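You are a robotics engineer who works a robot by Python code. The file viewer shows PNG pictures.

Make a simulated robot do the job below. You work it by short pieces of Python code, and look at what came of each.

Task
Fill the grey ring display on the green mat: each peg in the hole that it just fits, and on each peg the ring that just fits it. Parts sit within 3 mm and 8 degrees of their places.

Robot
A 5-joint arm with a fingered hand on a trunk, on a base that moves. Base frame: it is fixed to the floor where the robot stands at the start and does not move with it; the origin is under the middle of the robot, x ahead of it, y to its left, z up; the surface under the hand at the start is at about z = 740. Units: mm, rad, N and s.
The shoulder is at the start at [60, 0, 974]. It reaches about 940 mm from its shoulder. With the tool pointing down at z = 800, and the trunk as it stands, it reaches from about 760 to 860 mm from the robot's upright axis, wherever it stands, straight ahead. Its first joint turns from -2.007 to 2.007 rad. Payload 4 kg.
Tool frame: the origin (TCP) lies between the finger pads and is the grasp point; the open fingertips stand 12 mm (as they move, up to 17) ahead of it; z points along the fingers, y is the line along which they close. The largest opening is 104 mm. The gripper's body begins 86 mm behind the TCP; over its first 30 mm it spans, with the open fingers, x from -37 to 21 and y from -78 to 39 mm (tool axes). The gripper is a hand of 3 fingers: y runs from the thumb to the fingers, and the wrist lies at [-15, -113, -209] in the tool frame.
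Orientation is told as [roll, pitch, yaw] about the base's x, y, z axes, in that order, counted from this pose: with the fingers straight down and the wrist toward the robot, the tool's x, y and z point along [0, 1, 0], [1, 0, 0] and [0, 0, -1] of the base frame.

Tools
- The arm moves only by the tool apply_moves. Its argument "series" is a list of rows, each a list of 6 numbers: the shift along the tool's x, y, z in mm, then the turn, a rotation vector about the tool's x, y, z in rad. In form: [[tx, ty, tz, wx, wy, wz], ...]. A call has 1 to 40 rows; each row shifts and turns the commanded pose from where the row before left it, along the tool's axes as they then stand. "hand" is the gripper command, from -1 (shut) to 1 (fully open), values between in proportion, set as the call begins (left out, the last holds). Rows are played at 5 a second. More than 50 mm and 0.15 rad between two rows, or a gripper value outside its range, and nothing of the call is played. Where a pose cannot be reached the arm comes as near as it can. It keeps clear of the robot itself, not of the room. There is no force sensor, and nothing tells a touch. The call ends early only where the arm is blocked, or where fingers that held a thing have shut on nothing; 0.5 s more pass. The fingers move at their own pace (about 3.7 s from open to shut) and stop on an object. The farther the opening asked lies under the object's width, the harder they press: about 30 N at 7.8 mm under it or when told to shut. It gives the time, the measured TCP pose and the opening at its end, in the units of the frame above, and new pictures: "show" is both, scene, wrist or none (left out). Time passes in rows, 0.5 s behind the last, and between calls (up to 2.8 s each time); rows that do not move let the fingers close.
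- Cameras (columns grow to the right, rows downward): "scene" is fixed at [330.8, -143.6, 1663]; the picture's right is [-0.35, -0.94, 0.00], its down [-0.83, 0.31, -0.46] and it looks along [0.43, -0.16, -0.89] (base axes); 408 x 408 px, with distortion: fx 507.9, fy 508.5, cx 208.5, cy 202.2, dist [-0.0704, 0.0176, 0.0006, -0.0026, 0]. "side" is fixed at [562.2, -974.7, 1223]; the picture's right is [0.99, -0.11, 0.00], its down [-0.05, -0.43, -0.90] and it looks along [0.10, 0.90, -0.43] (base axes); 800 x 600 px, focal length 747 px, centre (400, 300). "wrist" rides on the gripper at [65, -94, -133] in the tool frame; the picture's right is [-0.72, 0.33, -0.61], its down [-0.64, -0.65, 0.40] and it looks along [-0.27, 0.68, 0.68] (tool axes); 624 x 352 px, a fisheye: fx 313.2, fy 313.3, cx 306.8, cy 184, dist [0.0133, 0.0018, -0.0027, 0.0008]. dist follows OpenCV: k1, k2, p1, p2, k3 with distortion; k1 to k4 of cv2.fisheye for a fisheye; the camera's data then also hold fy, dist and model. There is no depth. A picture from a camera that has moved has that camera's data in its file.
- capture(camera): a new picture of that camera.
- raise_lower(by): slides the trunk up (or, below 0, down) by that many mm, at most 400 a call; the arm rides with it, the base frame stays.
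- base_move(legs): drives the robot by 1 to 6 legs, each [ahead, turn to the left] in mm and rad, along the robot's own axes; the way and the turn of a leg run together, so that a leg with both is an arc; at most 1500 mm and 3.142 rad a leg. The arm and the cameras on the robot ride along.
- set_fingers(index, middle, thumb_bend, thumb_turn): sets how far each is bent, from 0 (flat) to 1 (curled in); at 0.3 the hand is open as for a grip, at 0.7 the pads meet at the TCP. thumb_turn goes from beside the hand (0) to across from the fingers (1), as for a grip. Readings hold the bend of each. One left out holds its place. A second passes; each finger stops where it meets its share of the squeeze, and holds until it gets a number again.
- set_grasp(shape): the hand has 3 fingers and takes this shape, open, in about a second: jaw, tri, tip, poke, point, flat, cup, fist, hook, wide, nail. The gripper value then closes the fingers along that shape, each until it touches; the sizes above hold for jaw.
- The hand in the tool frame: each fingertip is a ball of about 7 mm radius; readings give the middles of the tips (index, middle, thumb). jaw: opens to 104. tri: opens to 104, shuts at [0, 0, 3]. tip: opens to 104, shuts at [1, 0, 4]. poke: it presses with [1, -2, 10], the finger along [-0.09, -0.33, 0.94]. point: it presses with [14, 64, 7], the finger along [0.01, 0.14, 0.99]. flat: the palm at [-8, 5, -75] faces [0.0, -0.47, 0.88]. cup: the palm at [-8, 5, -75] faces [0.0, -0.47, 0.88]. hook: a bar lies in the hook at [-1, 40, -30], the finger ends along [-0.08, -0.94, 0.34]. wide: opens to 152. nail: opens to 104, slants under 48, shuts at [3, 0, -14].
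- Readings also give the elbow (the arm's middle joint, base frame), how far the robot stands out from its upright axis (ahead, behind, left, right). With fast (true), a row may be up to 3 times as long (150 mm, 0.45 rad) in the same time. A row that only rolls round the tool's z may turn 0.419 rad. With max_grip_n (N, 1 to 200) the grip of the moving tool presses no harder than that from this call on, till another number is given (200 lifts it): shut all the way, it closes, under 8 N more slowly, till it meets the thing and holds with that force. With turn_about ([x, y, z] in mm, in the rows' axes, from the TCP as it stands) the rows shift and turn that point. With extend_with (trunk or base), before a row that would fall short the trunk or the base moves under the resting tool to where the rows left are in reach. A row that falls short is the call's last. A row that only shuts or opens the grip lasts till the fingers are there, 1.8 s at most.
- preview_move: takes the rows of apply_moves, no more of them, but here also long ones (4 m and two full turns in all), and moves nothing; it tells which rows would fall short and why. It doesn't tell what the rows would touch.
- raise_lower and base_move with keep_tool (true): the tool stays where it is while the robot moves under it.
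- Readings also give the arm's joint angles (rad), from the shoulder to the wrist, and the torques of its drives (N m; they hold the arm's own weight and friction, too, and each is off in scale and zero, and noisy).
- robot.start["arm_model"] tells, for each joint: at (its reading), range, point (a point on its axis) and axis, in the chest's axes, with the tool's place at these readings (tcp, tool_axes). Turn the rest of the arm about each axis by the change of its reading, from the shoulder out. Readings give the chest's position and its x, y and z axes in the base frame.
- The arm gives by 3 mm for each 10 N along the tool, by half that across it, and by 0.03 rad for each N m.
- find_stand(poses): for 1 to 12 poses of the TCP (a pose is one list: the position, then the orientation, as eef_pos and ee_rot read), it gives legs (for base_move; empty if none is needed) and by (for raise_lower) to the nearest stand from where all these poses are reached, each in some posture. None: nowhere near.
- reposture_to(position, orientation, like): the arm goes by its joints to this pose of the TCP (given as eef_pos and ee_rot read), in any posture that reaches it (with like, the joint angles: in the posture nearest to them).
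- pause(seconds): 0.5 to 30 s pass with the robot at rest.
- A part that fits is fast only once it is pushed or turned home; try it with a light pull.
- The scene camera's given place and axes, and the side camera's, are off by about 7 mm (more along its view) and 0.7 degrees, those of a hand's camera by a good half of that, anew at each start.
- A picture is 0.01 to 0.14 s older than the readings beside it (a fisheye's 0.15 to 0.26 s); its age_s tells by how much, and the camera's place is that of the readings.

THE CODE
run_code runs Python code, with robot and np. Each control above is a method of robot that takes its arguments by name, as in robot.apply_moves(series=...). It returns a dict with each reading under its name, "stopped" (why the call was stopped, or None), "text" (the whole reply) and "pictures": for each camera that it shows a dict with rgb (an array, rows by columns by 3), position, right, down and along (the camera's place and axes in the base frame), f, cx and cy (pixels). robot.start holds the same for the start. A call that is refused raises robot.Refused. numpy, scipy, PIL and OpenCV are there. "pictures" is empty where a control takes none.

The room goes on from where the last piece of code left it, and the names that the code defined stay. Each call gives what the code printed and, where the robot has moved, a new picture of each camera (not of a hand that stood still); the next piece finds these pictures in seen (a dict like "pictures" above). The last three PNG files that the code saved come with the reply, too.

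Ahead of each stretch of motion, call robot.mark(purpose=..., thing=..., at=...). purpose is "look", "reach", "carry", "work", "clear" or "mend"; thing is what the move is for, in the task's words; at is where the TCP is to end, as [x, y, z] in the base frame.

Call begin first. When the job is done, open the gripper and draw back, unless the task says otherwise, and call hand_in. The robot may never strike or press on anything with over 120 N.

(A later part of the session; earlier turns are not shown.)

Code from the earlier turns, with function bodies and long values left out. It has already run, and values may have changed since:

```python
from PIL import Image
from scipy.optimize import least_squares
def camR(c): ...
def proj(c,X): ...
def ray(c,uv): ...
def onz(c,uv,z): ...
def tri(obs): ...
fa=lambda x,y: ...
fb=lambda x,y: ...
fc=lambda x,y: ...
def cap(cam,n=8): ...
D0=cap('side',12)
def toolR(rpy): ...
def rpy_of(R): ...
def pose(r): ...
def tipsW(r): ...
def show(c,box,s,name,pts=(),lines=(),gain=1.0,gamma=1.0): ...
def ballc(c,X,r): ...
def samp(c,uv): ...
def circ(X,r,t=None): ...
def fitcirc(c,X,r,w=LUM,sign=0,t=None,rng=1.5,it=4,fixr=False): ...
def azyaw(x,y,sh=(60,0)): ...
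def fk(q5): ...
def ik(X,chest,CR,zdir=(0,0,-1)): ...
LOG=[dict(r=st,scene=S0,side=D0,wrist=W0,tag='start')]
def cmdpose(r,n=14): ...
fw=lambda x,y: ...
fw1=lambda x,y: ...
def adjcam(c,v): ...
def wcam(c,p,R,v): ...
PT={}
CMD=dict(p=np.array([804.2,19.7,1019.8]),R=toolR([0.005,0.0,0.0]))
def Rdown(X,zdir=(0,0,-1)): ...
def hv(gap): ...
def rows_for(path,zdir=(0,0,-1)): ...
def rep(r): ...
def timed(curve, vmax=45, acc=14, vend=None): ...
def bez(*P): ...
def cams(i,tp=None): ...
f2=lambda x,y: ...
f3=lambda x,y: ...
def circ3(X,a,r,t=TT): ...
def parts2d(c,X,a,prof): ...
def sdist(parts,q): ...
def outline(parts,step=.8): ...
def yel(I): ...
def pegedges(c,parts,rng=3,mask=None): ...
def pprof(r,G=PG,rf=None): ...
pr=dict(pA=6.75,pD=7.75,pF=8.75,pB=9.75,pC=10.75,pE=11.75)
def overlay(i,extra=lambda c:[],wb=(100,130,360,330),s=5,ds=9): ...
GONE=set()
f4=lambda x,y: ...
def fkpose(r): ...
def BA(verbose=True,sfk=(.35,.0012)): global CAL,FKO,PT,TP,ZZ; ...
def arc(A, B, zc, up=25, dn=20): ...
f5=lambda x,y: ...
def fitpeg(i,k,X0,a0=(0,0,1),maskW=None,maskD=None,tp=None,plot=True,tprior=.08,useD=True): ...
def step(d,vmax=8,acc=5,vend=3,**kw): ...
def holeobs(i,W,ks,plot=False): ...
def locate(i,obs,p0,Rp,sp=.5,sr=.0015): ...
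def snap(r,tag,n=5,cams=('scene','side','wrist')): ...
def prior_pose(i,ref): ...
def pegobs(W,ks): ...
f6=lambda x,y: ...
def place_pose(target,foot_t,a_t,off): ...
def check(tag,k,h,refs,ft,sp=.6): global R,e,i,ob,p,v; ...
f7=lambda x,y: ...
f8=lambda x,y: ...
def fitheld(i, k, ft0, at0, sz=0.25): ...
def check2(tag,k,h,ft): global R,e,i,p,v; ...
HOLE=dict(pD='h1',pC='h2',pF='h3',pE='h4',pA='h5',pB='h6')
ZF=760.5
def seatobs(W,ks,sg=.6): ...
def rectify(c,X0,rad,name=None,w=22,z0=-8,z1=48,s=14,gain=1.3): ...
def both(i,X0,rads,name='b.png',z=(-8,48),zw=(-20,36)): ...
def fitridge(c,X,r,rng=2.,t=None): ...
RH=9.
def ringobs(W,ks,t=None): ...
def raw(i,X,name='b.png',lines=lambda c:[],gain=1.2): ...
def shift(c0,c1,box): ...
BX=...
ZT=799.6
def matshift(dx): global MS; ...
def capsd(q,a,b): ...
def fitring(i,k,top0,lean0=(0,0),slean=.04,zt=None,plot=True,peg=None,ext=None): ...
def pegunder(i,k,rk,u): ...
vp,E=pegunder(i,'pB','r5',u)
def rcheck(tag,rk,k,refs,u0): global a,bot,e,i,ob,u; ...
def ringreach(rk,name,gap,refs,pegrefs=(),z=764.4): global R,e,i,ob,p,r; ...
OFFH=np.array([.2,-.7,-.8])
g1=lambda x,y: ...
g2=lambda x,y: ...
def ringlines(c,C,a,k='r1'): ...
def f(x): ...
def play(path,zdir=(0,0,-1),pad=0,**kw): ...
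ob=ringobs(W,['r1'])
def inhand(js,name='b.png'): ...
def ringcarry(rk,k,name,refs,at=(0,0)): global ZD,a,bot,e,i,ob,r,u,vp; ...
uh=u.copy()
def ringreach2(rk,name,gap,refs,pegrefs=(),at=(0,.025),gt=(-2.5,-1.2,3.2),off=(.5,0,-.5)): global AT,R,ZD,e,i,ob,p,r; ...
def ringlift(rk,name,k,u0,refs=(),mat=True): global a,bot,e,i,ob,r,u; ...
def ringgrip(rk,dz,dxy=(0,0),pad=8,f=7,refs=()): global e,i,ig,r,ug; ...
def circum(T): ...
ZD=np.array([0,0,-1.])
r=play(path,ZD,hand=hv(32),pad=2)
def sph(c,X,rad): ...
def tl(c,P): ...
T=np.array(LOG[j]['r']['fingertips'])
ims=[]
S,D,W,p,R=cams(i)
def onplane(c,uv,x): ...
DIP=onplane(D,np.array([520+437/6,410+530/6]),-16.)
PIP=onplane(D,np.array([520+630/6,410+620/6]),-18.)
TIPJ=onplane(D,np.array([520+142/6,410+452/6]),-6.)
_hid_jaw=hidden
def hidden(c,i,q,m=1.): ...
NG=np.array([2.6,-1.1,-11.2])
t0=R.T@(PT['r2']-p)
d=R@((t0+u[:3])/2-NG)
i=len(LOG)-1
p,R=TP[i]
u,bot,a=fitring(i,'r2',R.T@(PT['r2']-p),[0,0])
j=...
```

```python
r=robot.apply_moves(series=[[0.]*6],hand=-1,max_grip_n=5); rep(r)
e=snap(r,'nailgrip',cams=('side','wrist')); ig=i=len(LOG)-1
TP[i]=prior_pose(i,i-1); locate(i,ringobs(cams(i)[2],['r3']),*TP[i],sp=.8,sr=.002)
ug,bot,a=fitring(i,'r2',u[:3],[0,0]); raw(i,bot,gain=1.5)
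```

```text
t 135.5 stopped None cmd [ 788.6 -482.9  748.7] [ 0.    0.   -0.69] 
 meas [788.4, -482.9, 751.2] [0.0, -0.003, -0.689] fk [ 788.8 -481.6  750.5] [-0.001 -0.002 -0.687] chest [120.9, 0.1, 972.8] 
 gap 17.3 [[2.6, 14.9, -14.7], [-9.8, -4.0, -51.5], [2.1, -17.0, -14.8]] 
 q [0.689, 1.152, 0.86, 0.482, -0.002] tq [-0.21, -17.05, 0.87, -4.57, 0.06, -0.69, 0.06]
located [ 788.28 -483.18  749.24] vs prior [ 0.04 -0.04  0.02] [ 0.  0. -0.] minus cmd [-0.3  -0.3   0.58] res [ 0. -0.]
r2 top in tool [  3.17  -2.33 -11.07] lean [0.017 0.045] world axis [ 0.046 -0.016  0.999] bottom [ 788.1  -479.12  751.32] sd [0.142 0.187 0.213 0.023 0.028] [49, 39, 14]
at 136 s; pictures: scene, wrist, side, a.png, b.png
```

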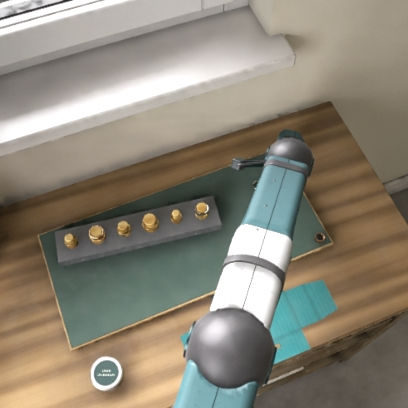

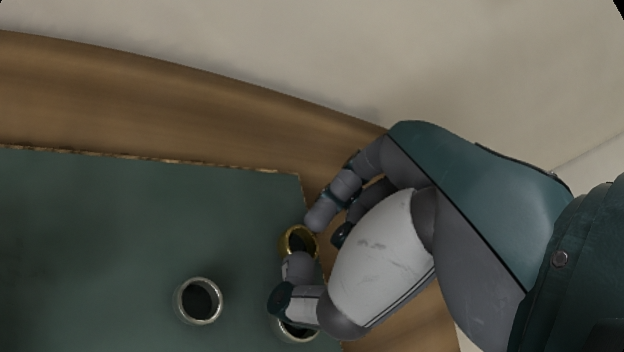

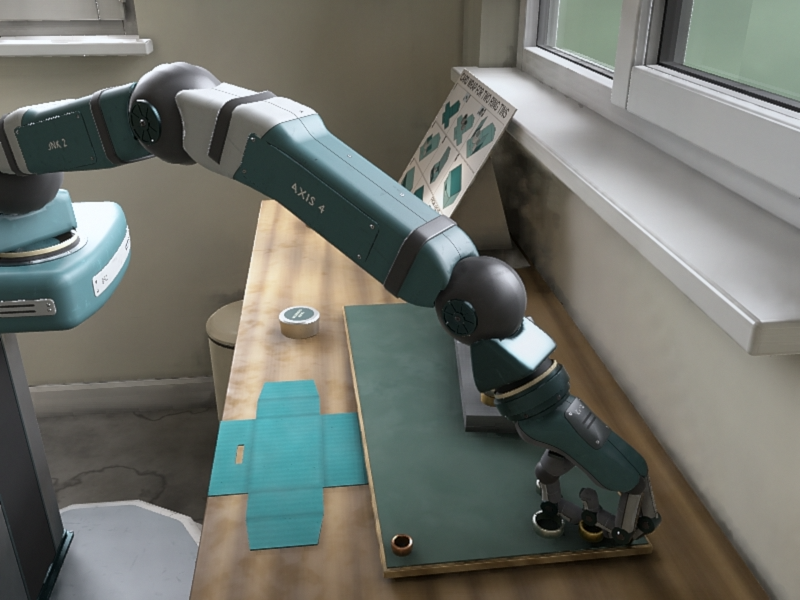

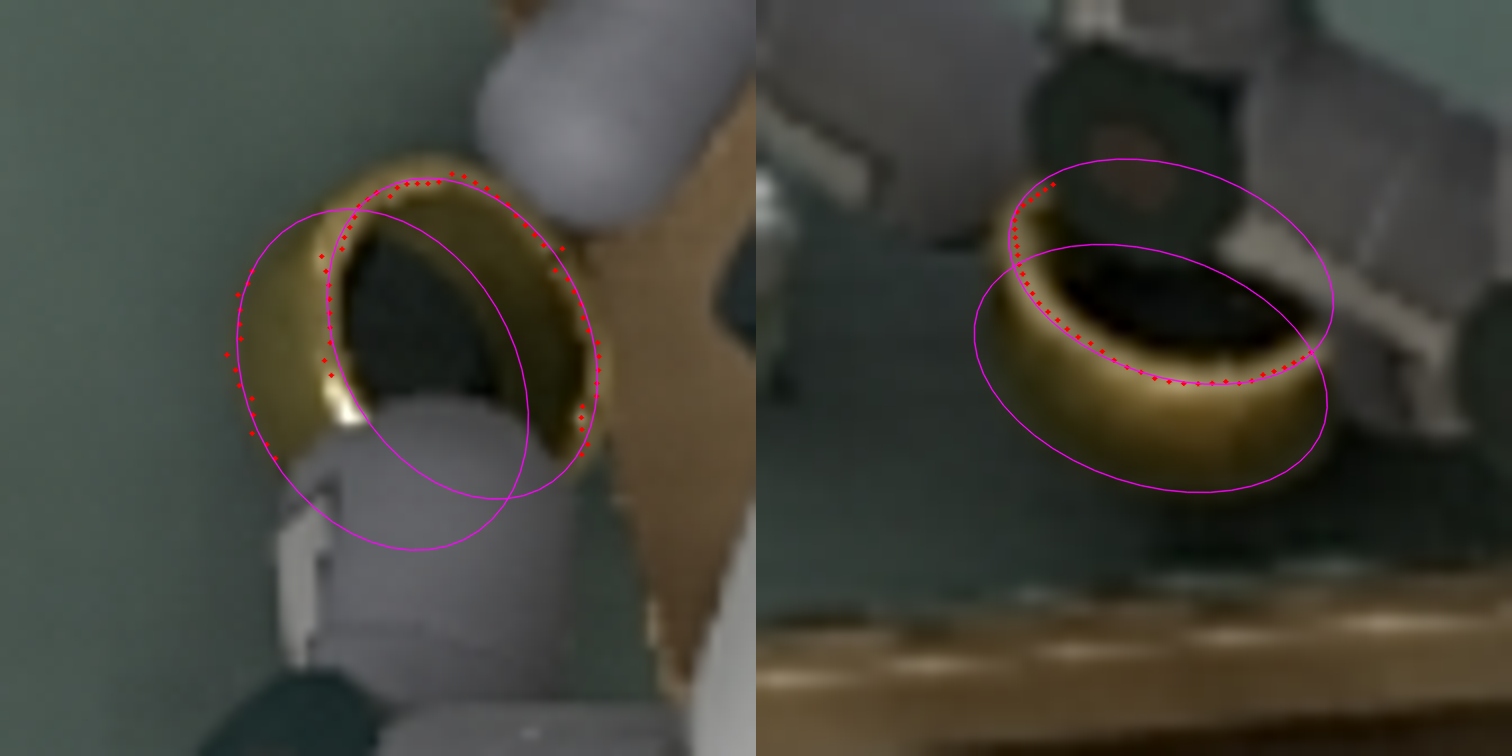

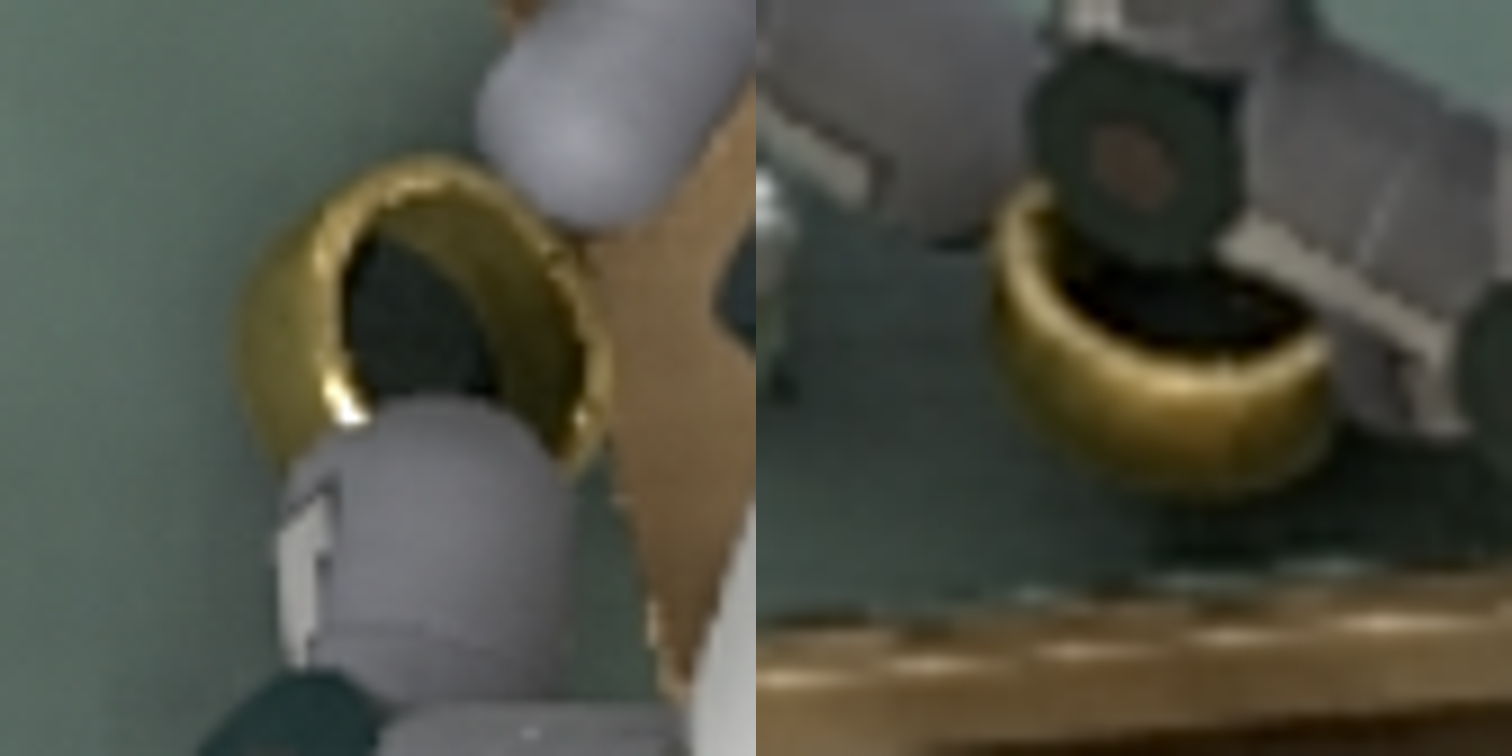

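```python
def ringlift(rk,name,k,u0,refs=(),zs=(1,2,3,4.2,6,9,13)):
    global r,e,i,u,bot,a,ob
    A=CMD['p'].copy()
    robot.mark(purpose='carry',thing=name,at=[float(PT[HOLE[k]][0]),float(PT[HOLE[k]][1]-3),785.])
    r=play([A+[0,0,z] for z in zs],ZD,pad=2)
    e=snap(r,'lift'+rk,cams=('side','wrist')); i=len(LOG)-1
    TP[i]=prior_pose(i,ig-1)
    if refs:
        ob=ringobs(cams(i)[2],list(refs)); locate(i,ob,*TP[i],sp=.8,sr=.002)
    u,bot,a=fitring(i,rk,u0,[0,0],slean=.2,plot=False); u,bot,a=fitring(i,rk,u[:3],u[3:],slean=.2); raw(i,bot,gain=1.5)
ringlift('r2','brass ring','pF',ug[:3],['r3'])
```

```text
t 137.5 stopped None cmd [ 788.6 -482.9  761.7] [ 0.    0.   -0.69] 
 meas [788.6, -484.6, 761.7] [0.0, -0.003, -0.689] fk [ 789.2 -481.   762.3] [-0.001 -0.001 -0.686] chest [121.2, -0.1, 972.8] 
 gap 15.9 [[2.8, 14.4, -12.3], [-9.1, -2.2, -57.0], [2.8, -17.2, -15.0]] 
 q [0.688, 1.134, 0.86, 0.501, -0.002] tq [0.12, -18.95, 0.75, -6.58, 0.1, -1.01, 0.11]
located [ 788.46 -482.72  762.1 ] vs prior [ 0.22  0.42 -0.12] [-0.     -0.     -0.0001] minus cmd [-0.13  0.16  0.44] res [-0.1 -0. ]
r2 top in tool [ 3.23 -1.42 -8.94] lean [0.061 0.06 ] world axis [0.086 0.009 0.996] bottom [ 788.66 -479.41  762.07] sd [0.166 0.187 0.19  0.025 0.025] [46, 41, 10]
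r2 top in tool [ 3.26 -1.4  -8.91] lean [0.065 0.06 ] world axis [0.087 0.012 0.996] bottom [ 788.67 -479.43  762.04] sd [0.165 0.185 0.19  0.024 0.024] [46, 40, 9]
at 138 s; pictures: scene, wrist, side, a.png, b.png
```

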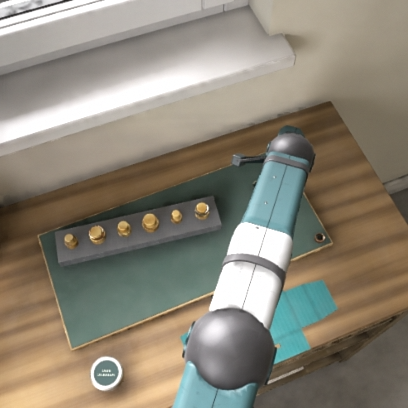

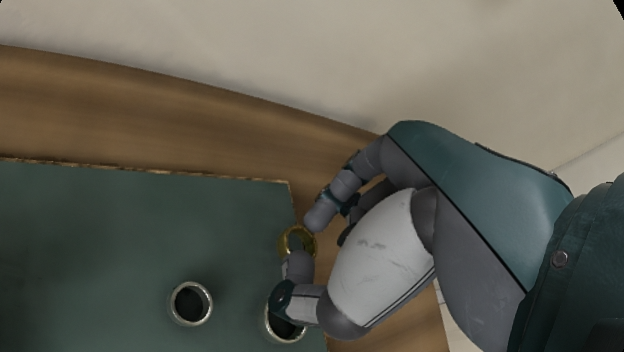

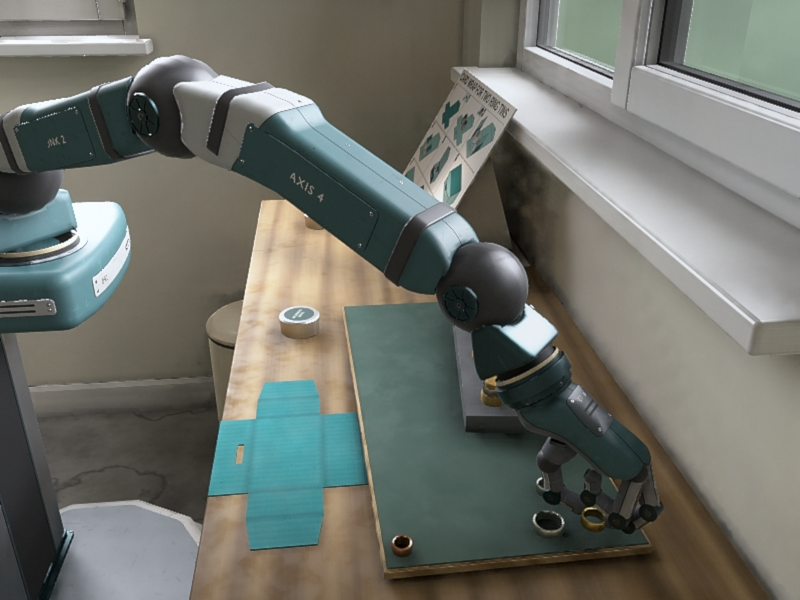

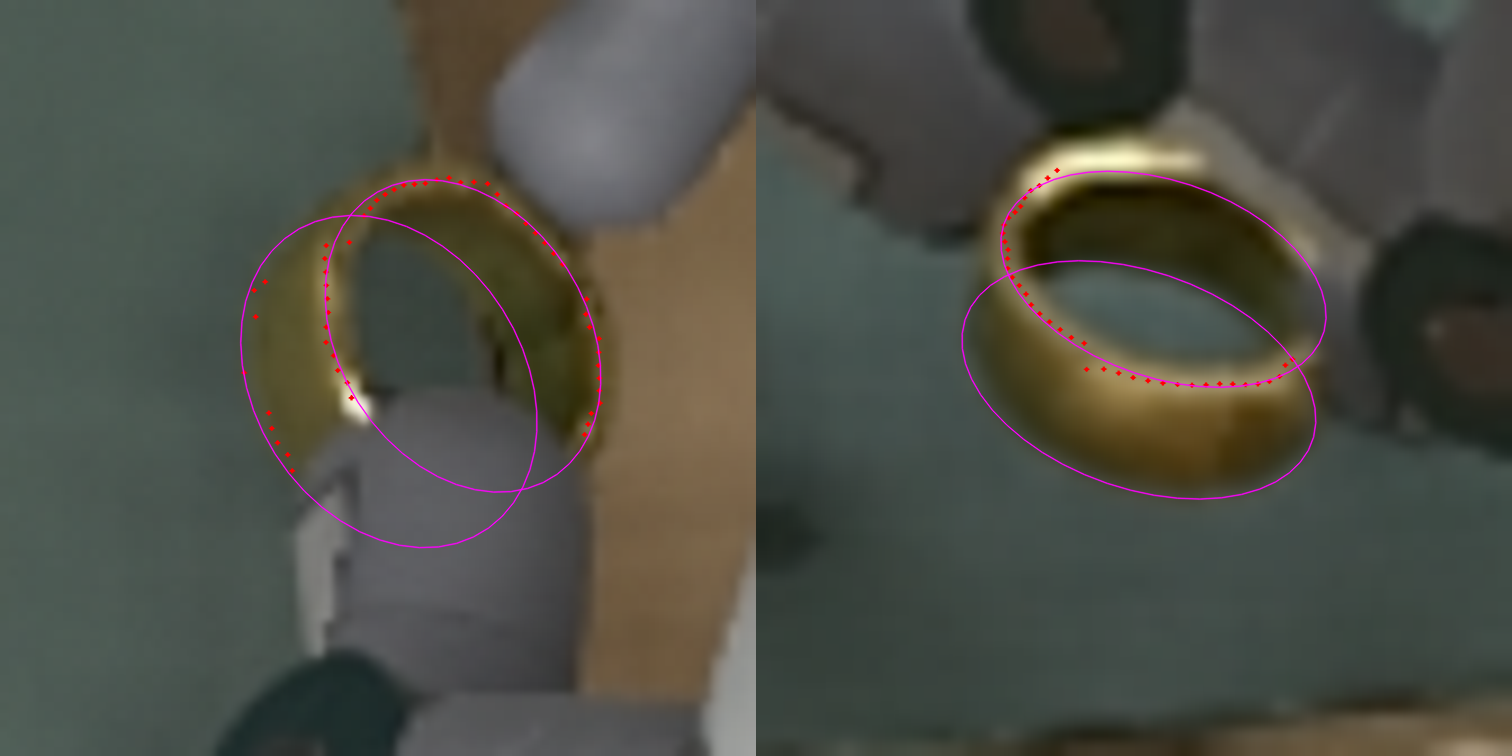

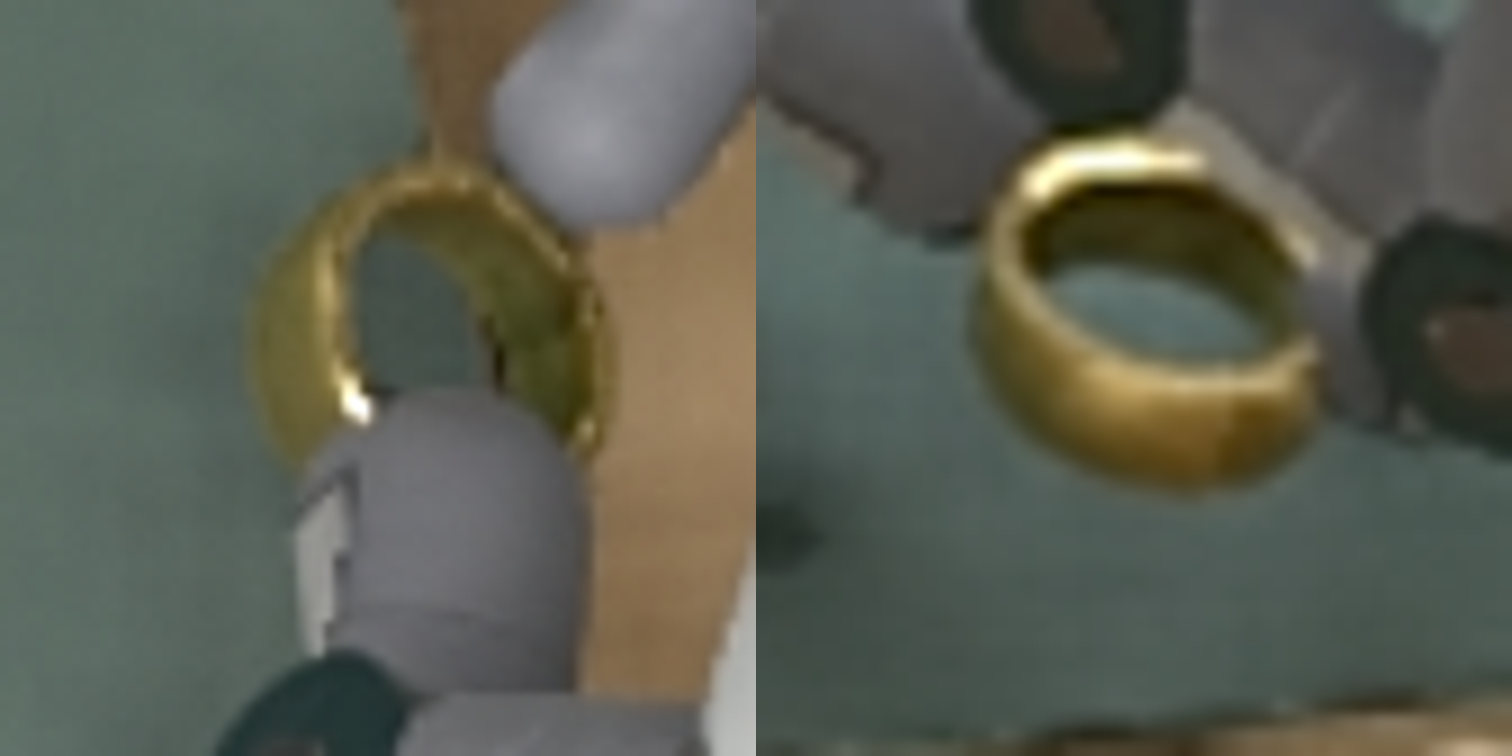

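```python
il=i; S,D,W,p,R=cams(i); uu=proj(D,bot)[0].astype(int)
px=lambda x,y:np.array([uu[0]-27+(x-756)/14,uu[1]-27+y/14])
DIP=onplane(D,px(1075,20),-16.); PIP=onplane(D,px(1475,340),-18.); print(DIP,PIP); DIP[0]=-10.5; PIP[0]=-11.5; DIP[2]-=2; PIP[2]-=1
e=snap(r,'held2',cams=('side','wrist')); i=len(LOG)-1; TP[i]=TP[il]
u,bot,a=fitring(i,'r2',u[:3],[0,.05],slean=.2,plot=False); u,bot,a=fitring(i,'r2',u[:3],u[3:],slean=.2)
print(shift(LOG[il]['wrist'],LOG[i]['wrist'],(278,224,304,250)),shift(LOG[il]['side'],LOG[i]['side'],(582,512,604,532)))
inhand([ig,il,i])
```

```text
[-16.          -3.88307592 -41.71814831] [-18.          22.76032191 -31.44910279]
r2 top in tool [ 3.3  -1.49 -9.07] lean [0.05  0.063] world axis [ 0.08  -0.001  0.997] bottom [ 788.7  -479.22  762.19] sd [0.159 0.189 0.183 0.023 0.024] [47, 47, 12]
r2 top in tool [ 3.28 -1.49 -9.07] lean [0.051 0.063] world axis [ 0.08  -0.001  0.997] bottom [ 788.68 -479.24  762.2 ] sd [0.159 0.189 0.184 0.023 0.024] [47, 47, 13]
[0.00415628 0.00513594] [-0.00279888 -0.0001161 ]
at 138 s; pictures: a.png, b.png
```

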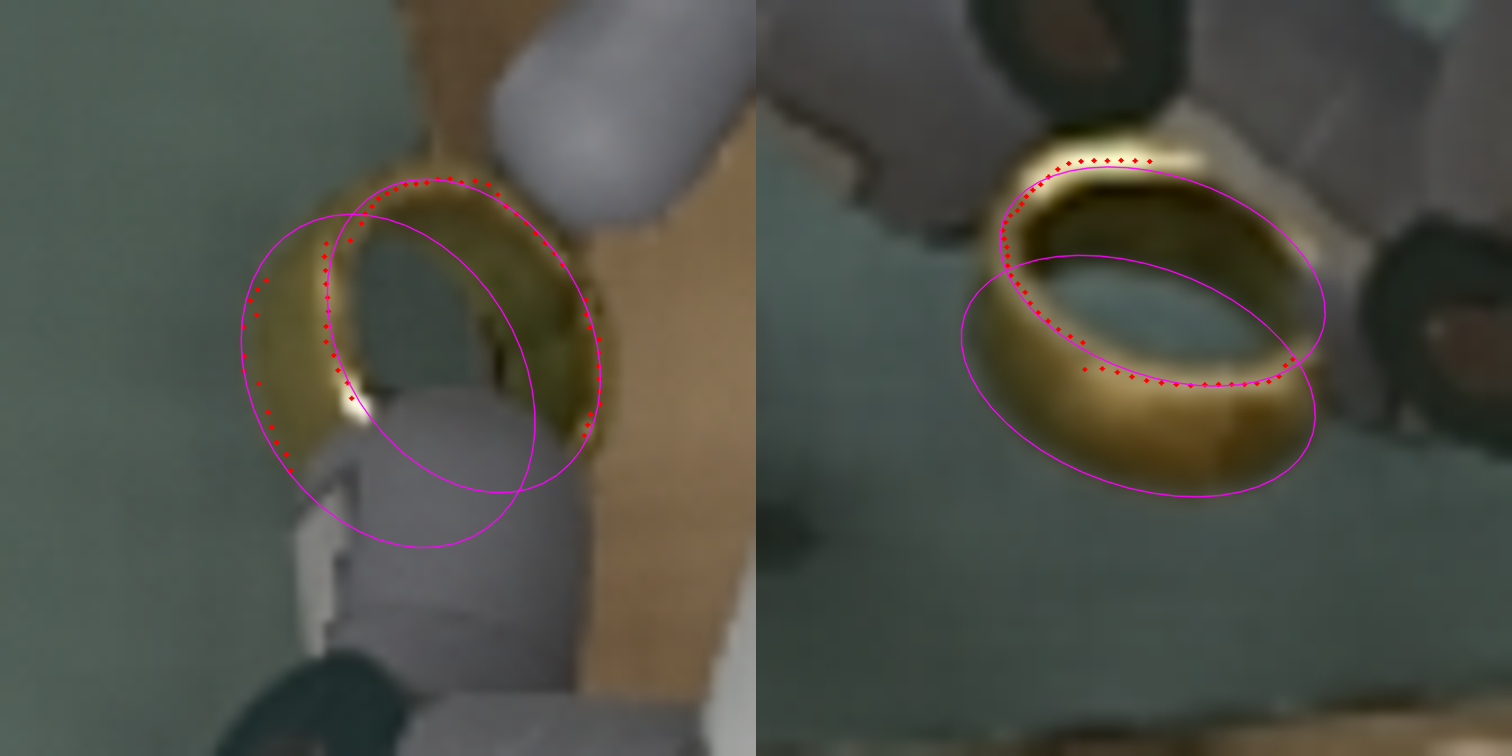

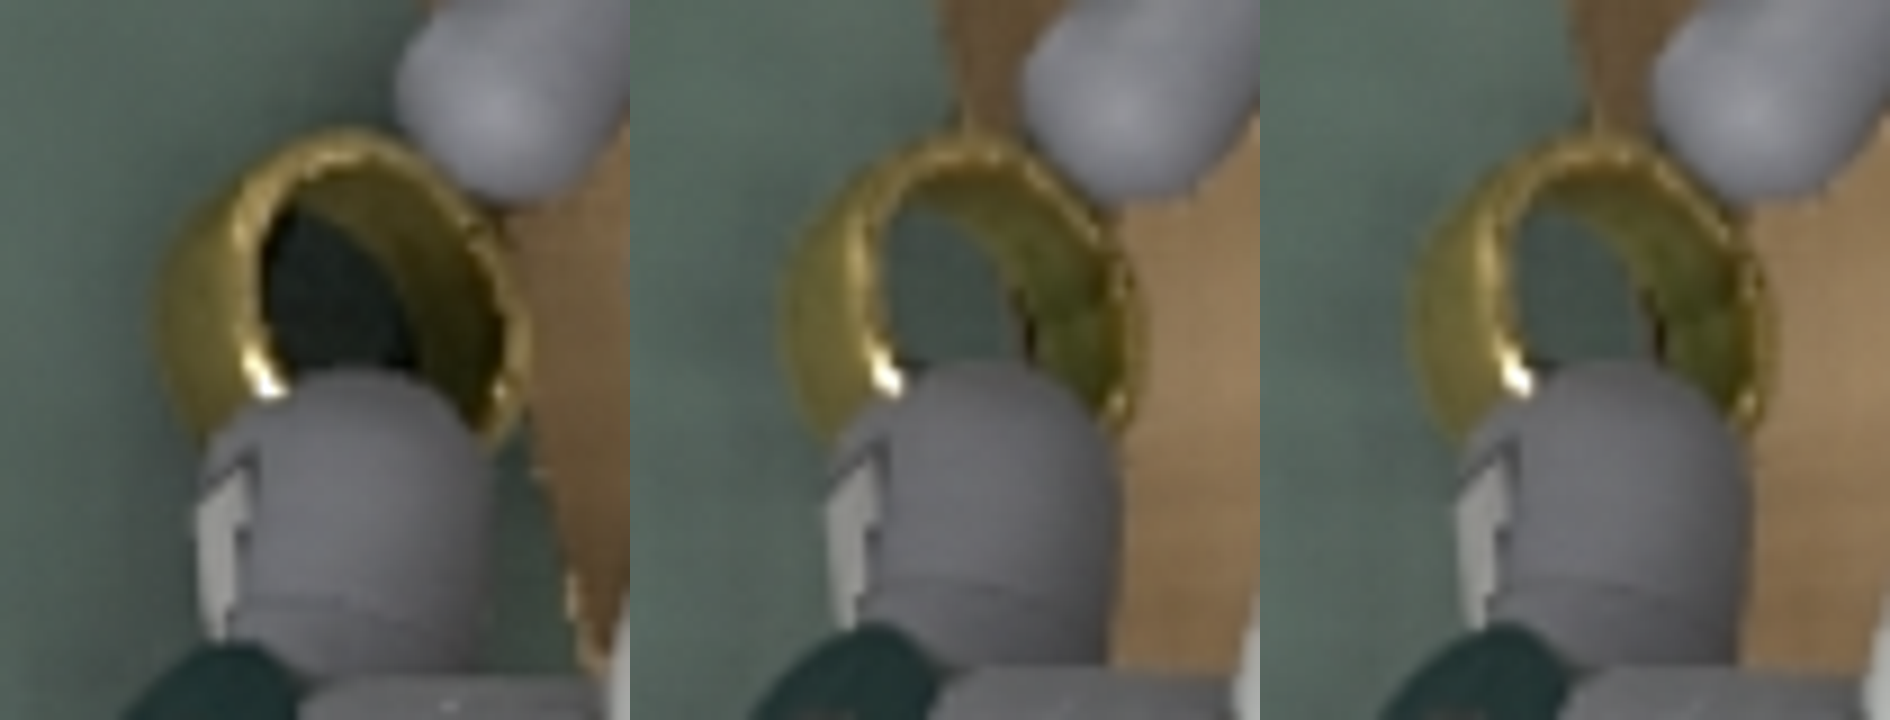

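```python
def ringcarry(rk,k,name,at=(0,0),zc=816,hover=4.5):
    global r,e,i,ZD,uh
    uh=u.copy()
    X,ZD=place_pose(np.r_[PT[HOLE[k]][:2],ZT+hover],u[:3]+np.r_[-RH*np.array(at),RH],at,OFFH)
    robot.mark(purpose='carry',thing=name,at=[float(X[0]),float(X[1]),float(X[2]-hover-12.5)])
    path=timed(arc(CMD['p'],X,zc,up=28,dn=8),vmax=30,acc=6,vend=5)
    pv=robot.preview_move(series=rows_for(path,ZD)[0]); print(len(path),pv['text'].split('\n')[0]); assert 'every row' in pv['text']
    r=play(path,ZD,pad=3); GONE.add(rk)
    e=snap(r,'over'+k,cams=('side','wrist')); i=len(LOG)-1
    sh={k_:tuple(shift(D0,e['side'],b).round(2).tolist()) for k_,b in BX.items() if k_ in('m3','m4')}; print(sh); matshift((sh['m3'][0]+sh['m4'][0])/2)
    TP[i]=(CMD['p']+OFFH,CMD['R'])
def overfit(rk,k,refs,at):
    global ob,u,bot,a,vp
    tp=(LOG[i]['cmd'][0]+OFFH,LOG[i]['cmd'][1]); TP[i]=tp
    if refs: ob=seatobs(cams(i)[2],refs); locate(i,ob,*tp,sp=.8,sr=.002)
    u,bot,a=fitring(i,rk,uh[:3],at,slean=.1,plot=False)
    vp,E=pegunder(i,k,rk,u)
    u,bot,a=fitring(i,rk,u[:3],at,slean=.1,peg=vp,ext=E[::2]); print('peg-ring',(np.r_[vp[:2],ZT]-bot).round(2))
    raw(i,np.r_[vp[:2],ZT+2],gain=1.4)
AT=[.02,.035]
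ringcarry('r2','pF','brass ring',AT); raw(i,np.r_[PT['h3'][:2],ZT+2],gain=1.4)
```

```text
19 every row is in reach
t 142.0 stopped None cmd [ 761.2 -143.9  804.8] [ 0.021 -0.034 -0.297] 
 meas [759.5, -143.9, 807.0] [0.022, -0.033, -0.296] fk [ 760.1 -143.   806. ] [ 0.021 -0.033 -0.295] chest [121.2, 0.0, 972.8] 
 gap 16.9 [[2.8, 14.4, -12.3], [-9.4, -4.0, -53.7], [2.8, -17.2, -15.0]] 
 q [0.269, 0.541, 1.85, 0.072, 0.033] tq [0.04, -13.23, 0.72, -4.97, 0.07, -1.09, 0.08]
{'m3': (0.78, -0.02), 'm4': (0.8, 0.21)}
at 142 s; pictures: scene, wrist, side, b.png
```

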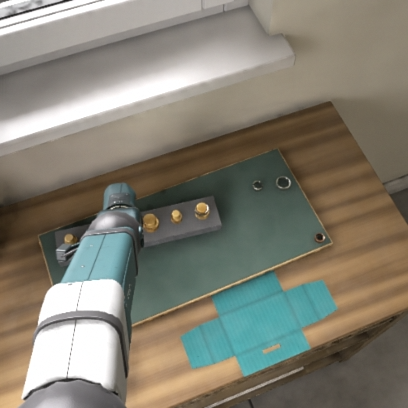

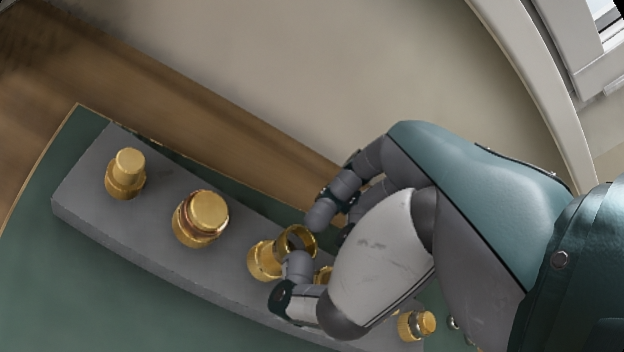

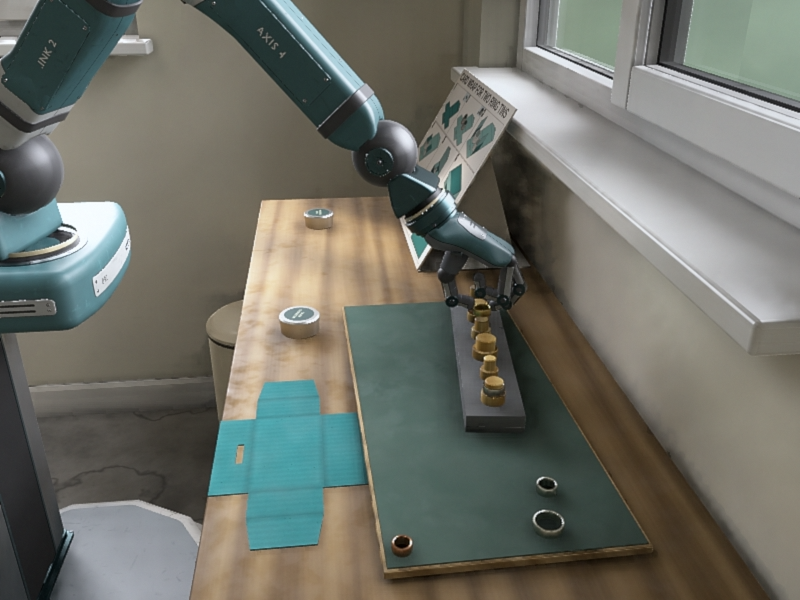

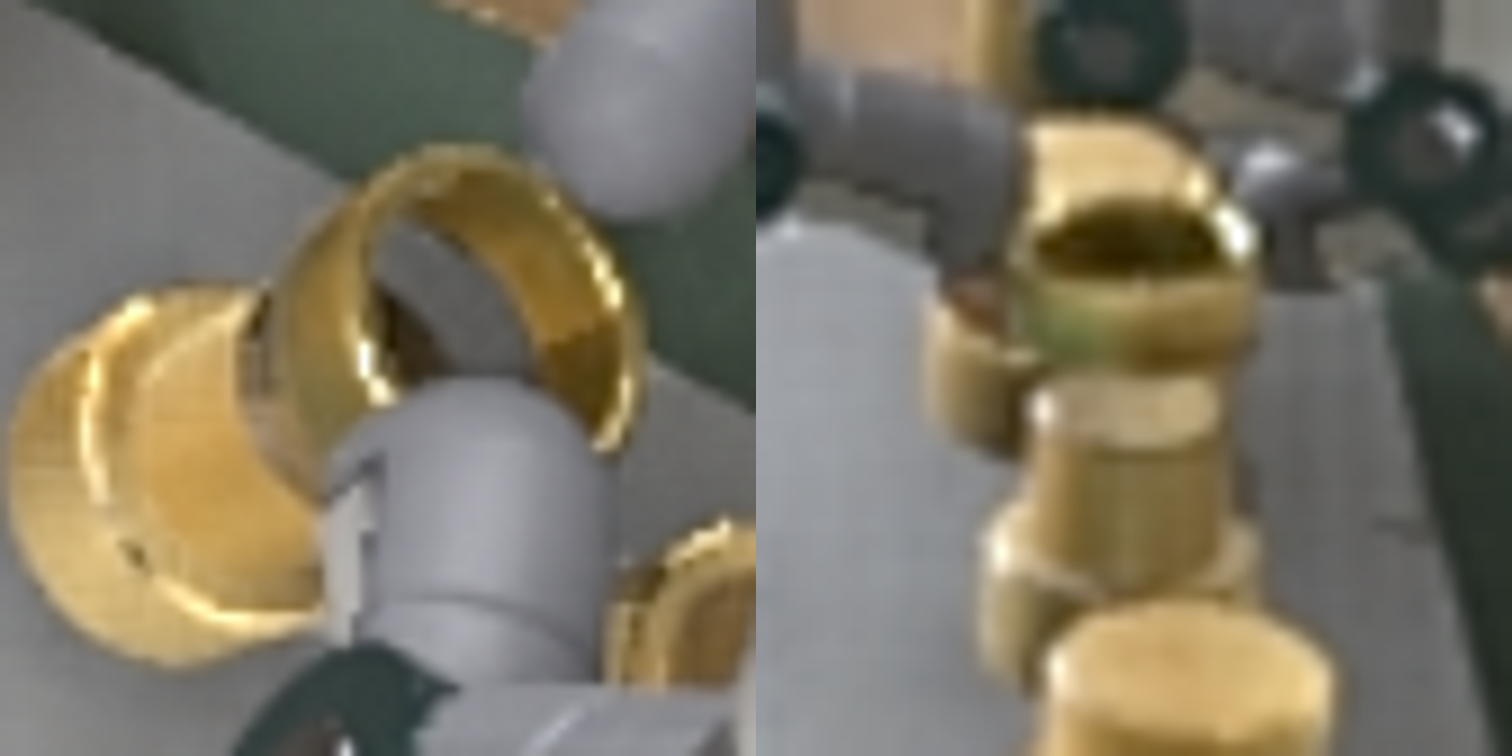

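```python
overfit('r2','pF',['pD'],AT); inhand([il,i])
```

```text
located [ 761.41 -143.49  804.09] vs prior [-0.02  1.09  0.06] [ 0.0001 -0.      0.0001] minus cmd [ 0.18  0.39 -0.74] res [-0.4 -0.2]
r2 top in tool [  4.59  -2.19 -10.47] lean [-0.02  -0.002] world axis [-0.046 -0.029  0.999] bottom [ 760.67 -138.3   805.59] sd [0.147 0.217 0.213 0.025 0.024] [49, 60, 7]
pF at [ 760.52 -139.76  760.5 ] minus hole [-0.22  1.32] 102
r2 top in tool [  4.61  -2.22 -10.48] lean [-0.024 -0.005] world axis [-0.05  -0.031  0.998] bottom [ 760.68 -138.25  805.6 ] sd [0.146 0.215 0.213 0.025 0.024] [49, 60, 10]
peg-ring [-0.16 -1.51 -6.  ]
at 142 s; pictures: a.png, b.png
```

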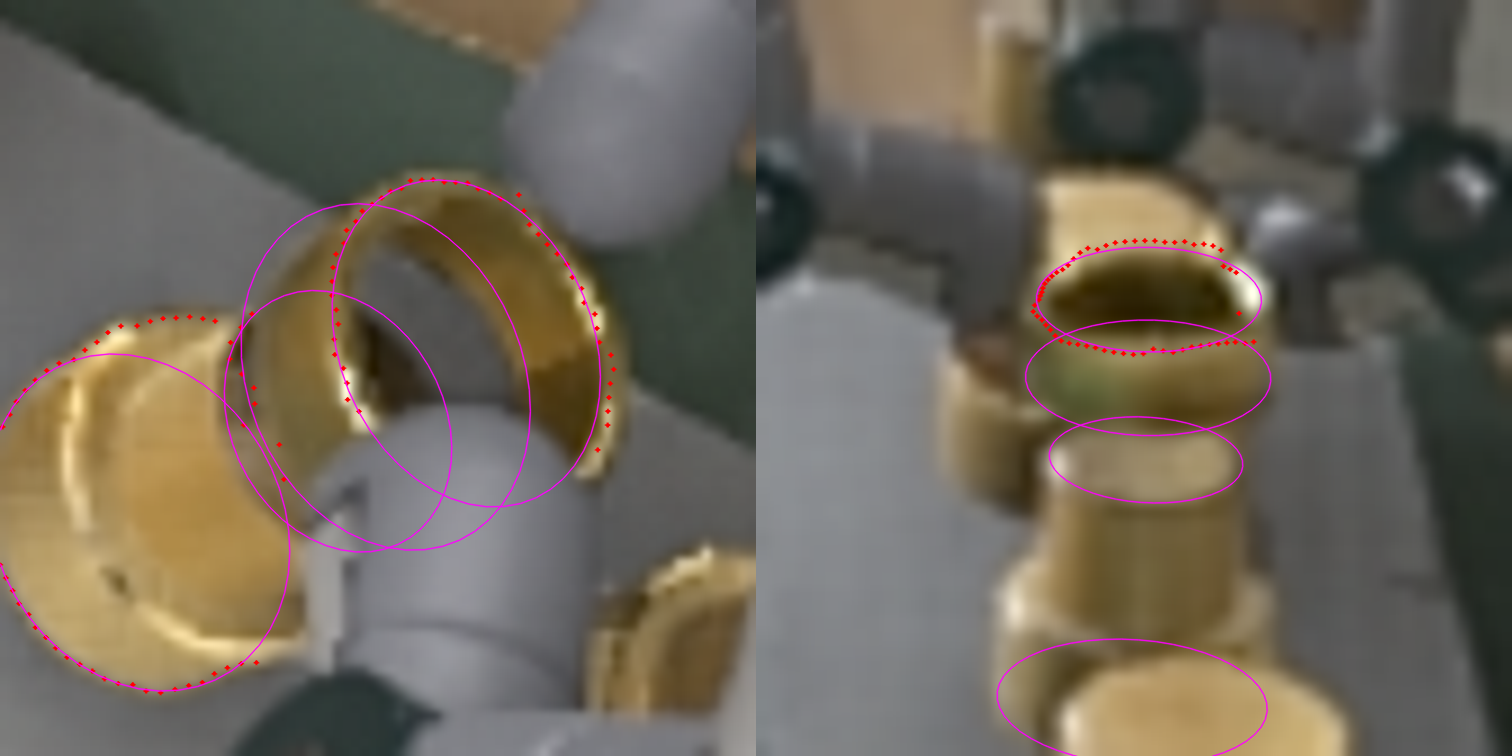

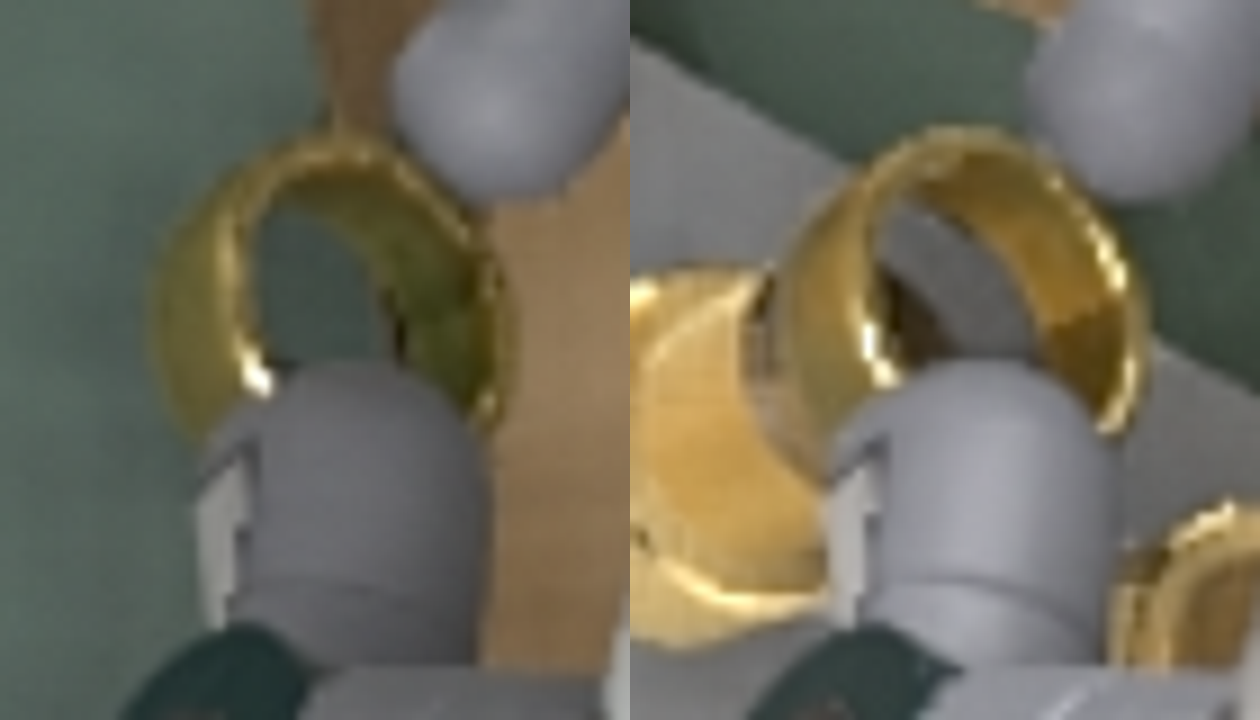

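```python
def collarobs(i,ks,sg=.6):
    W=cams(i)[2]; out=[]
    for k in ks:
        v=np.r_[PT[HOLE[k]][:2],ZF]; prof=pprof(pr[k])[1:]
        ring=parts2d(W,v+[0,0,25.3],[0,0,1],[(pr[k]+2.4,0,RH)])
        for rg in (3,2,1.5):
            E=pegedges(W,parts2d(W,v,[0,0,1],prof),rg); E=E[sdist(ring,E)>1.5]
            o=least_squares(lambda d:sdist(parts2d(W,v+np.r_[d,0],[0,0,1],prof),E)/.35,np.zeros(2),loss='cauchy',f_scale=1.5); v[:2]+=o.x
        out.append(('t'+k[1],proj(W,v+[0,0,38.5])[0],sg))
    return out
def overfit2(rk,k,refs,cref,at,slean=.1):
    global ob,u,bot,a,vp
    tp=(LOG[i]['cmd'][0]+OFFH,LOG[i]['cmd'][1]); TP[i]=tp
    for _ in range(2):
        W=cams(i)[2]; vp,E=pegunder(i,k,rk,uh)
        ob=seatobs(W,refs)+collarobs(i,cref)+[('t'+k[1],proj(W,vp+[0,0,38.5])[0],.6)]; locate(i,ob,*tp,sp=1.3,sr=.003)
    u,bot,a=fitring(i,rk,uh[:3],at,slean=slean,plot=False)
    vp,E=pegunder(i,k,rk,u)
    u2,b2,a2=fitring(i,rk,uh[:3],at,slean=slean,plot=False,zt=uh[2]); print('peg-ring (held depth)',(np.r_[vp[:2],ZT]-b2).round(2))
    u,bot,a=fitring(i,rk,u[:3],at,slean=slean,peg=vp,ext=E[::2]); print('peg-ring',(np.r_[vp[:2],ZT]-bot).round(2))
    raw(i,np.r_[vp[:2],ZT+2],gain=1.4)
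print(pprof(8.75),PT['tF'],PT['h3'])
overfit2('r2','pF',['pD'],['pC'],[0,.03],.2)
```

```text
[(8.75, 0, 13.7), (12.35, 13.7, 24.8), (8.75, 24.8, 38.5)] [ 760.73783917 -141.08236212  799.        ] [ 760.73783917 -141.08236212  773.50538859]
pF at [ 760.51 -140.82  760.5 ] minus hole [-0.23  0.26] 103
located [ 760.6  -143.81  805.49] vs prior [-0.83  0.77  1.47] [0.0001 0.     0.001 ] minus cmd [-0.63  0.07  0.67] res [-0.9 -0.5  0.4  1.1  0.4 -0.6]
pF at [ 760.26 -140.7   760.5 ] minus hole [-0.48  0.38] 103
located [ 760.65 -143.87  805.78] vs prior [-0.79  0.71  1.76] [0.     0.     0.0012] minus cmd [-0.59  0.01  0.96] res [-1.  -0.5  0.5  1.   0.4 -0.6]
r2 top in tool [ 4.17 -1.39 -9.35] lean [-0.036 -0.019] world axis [-0.067 -0.039  0.997] bottom [ 760.77 -139.22  806.19] sd [0.148 0.207 0.201 0.026 0.026] [44, 59, 14]
pF at [ 760.43 -140.88  760.5 ] minus hole [-0.31  0.2 ] 101
r2 top in tool [ 4.17 -1.34 -9.21] lean [-0.04  -0.019] world axis [-0.069 -0.043  0.997] bottom [ 760.84 -139.2   806.06] sd [0.147 0.192 0.164 0.026 0.025] [42, 59, 13]
peg-ring (held depth) [-0.41 -1.68 -6.46]
r2 top in tool [ 4.17 -1.42 -9.35] lean [-0.037 -0.021] world axis [-0.07  -0.04   0.997] bottom [ 760.76 -139.2   806.2 ] sd [0.148 0.205 0.2   0.025 0.025] [44, 59, 14]
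peg-ring [-0.33 -1.69 -6.6 ]
at 142 s; pictures: a.png, b.png
```

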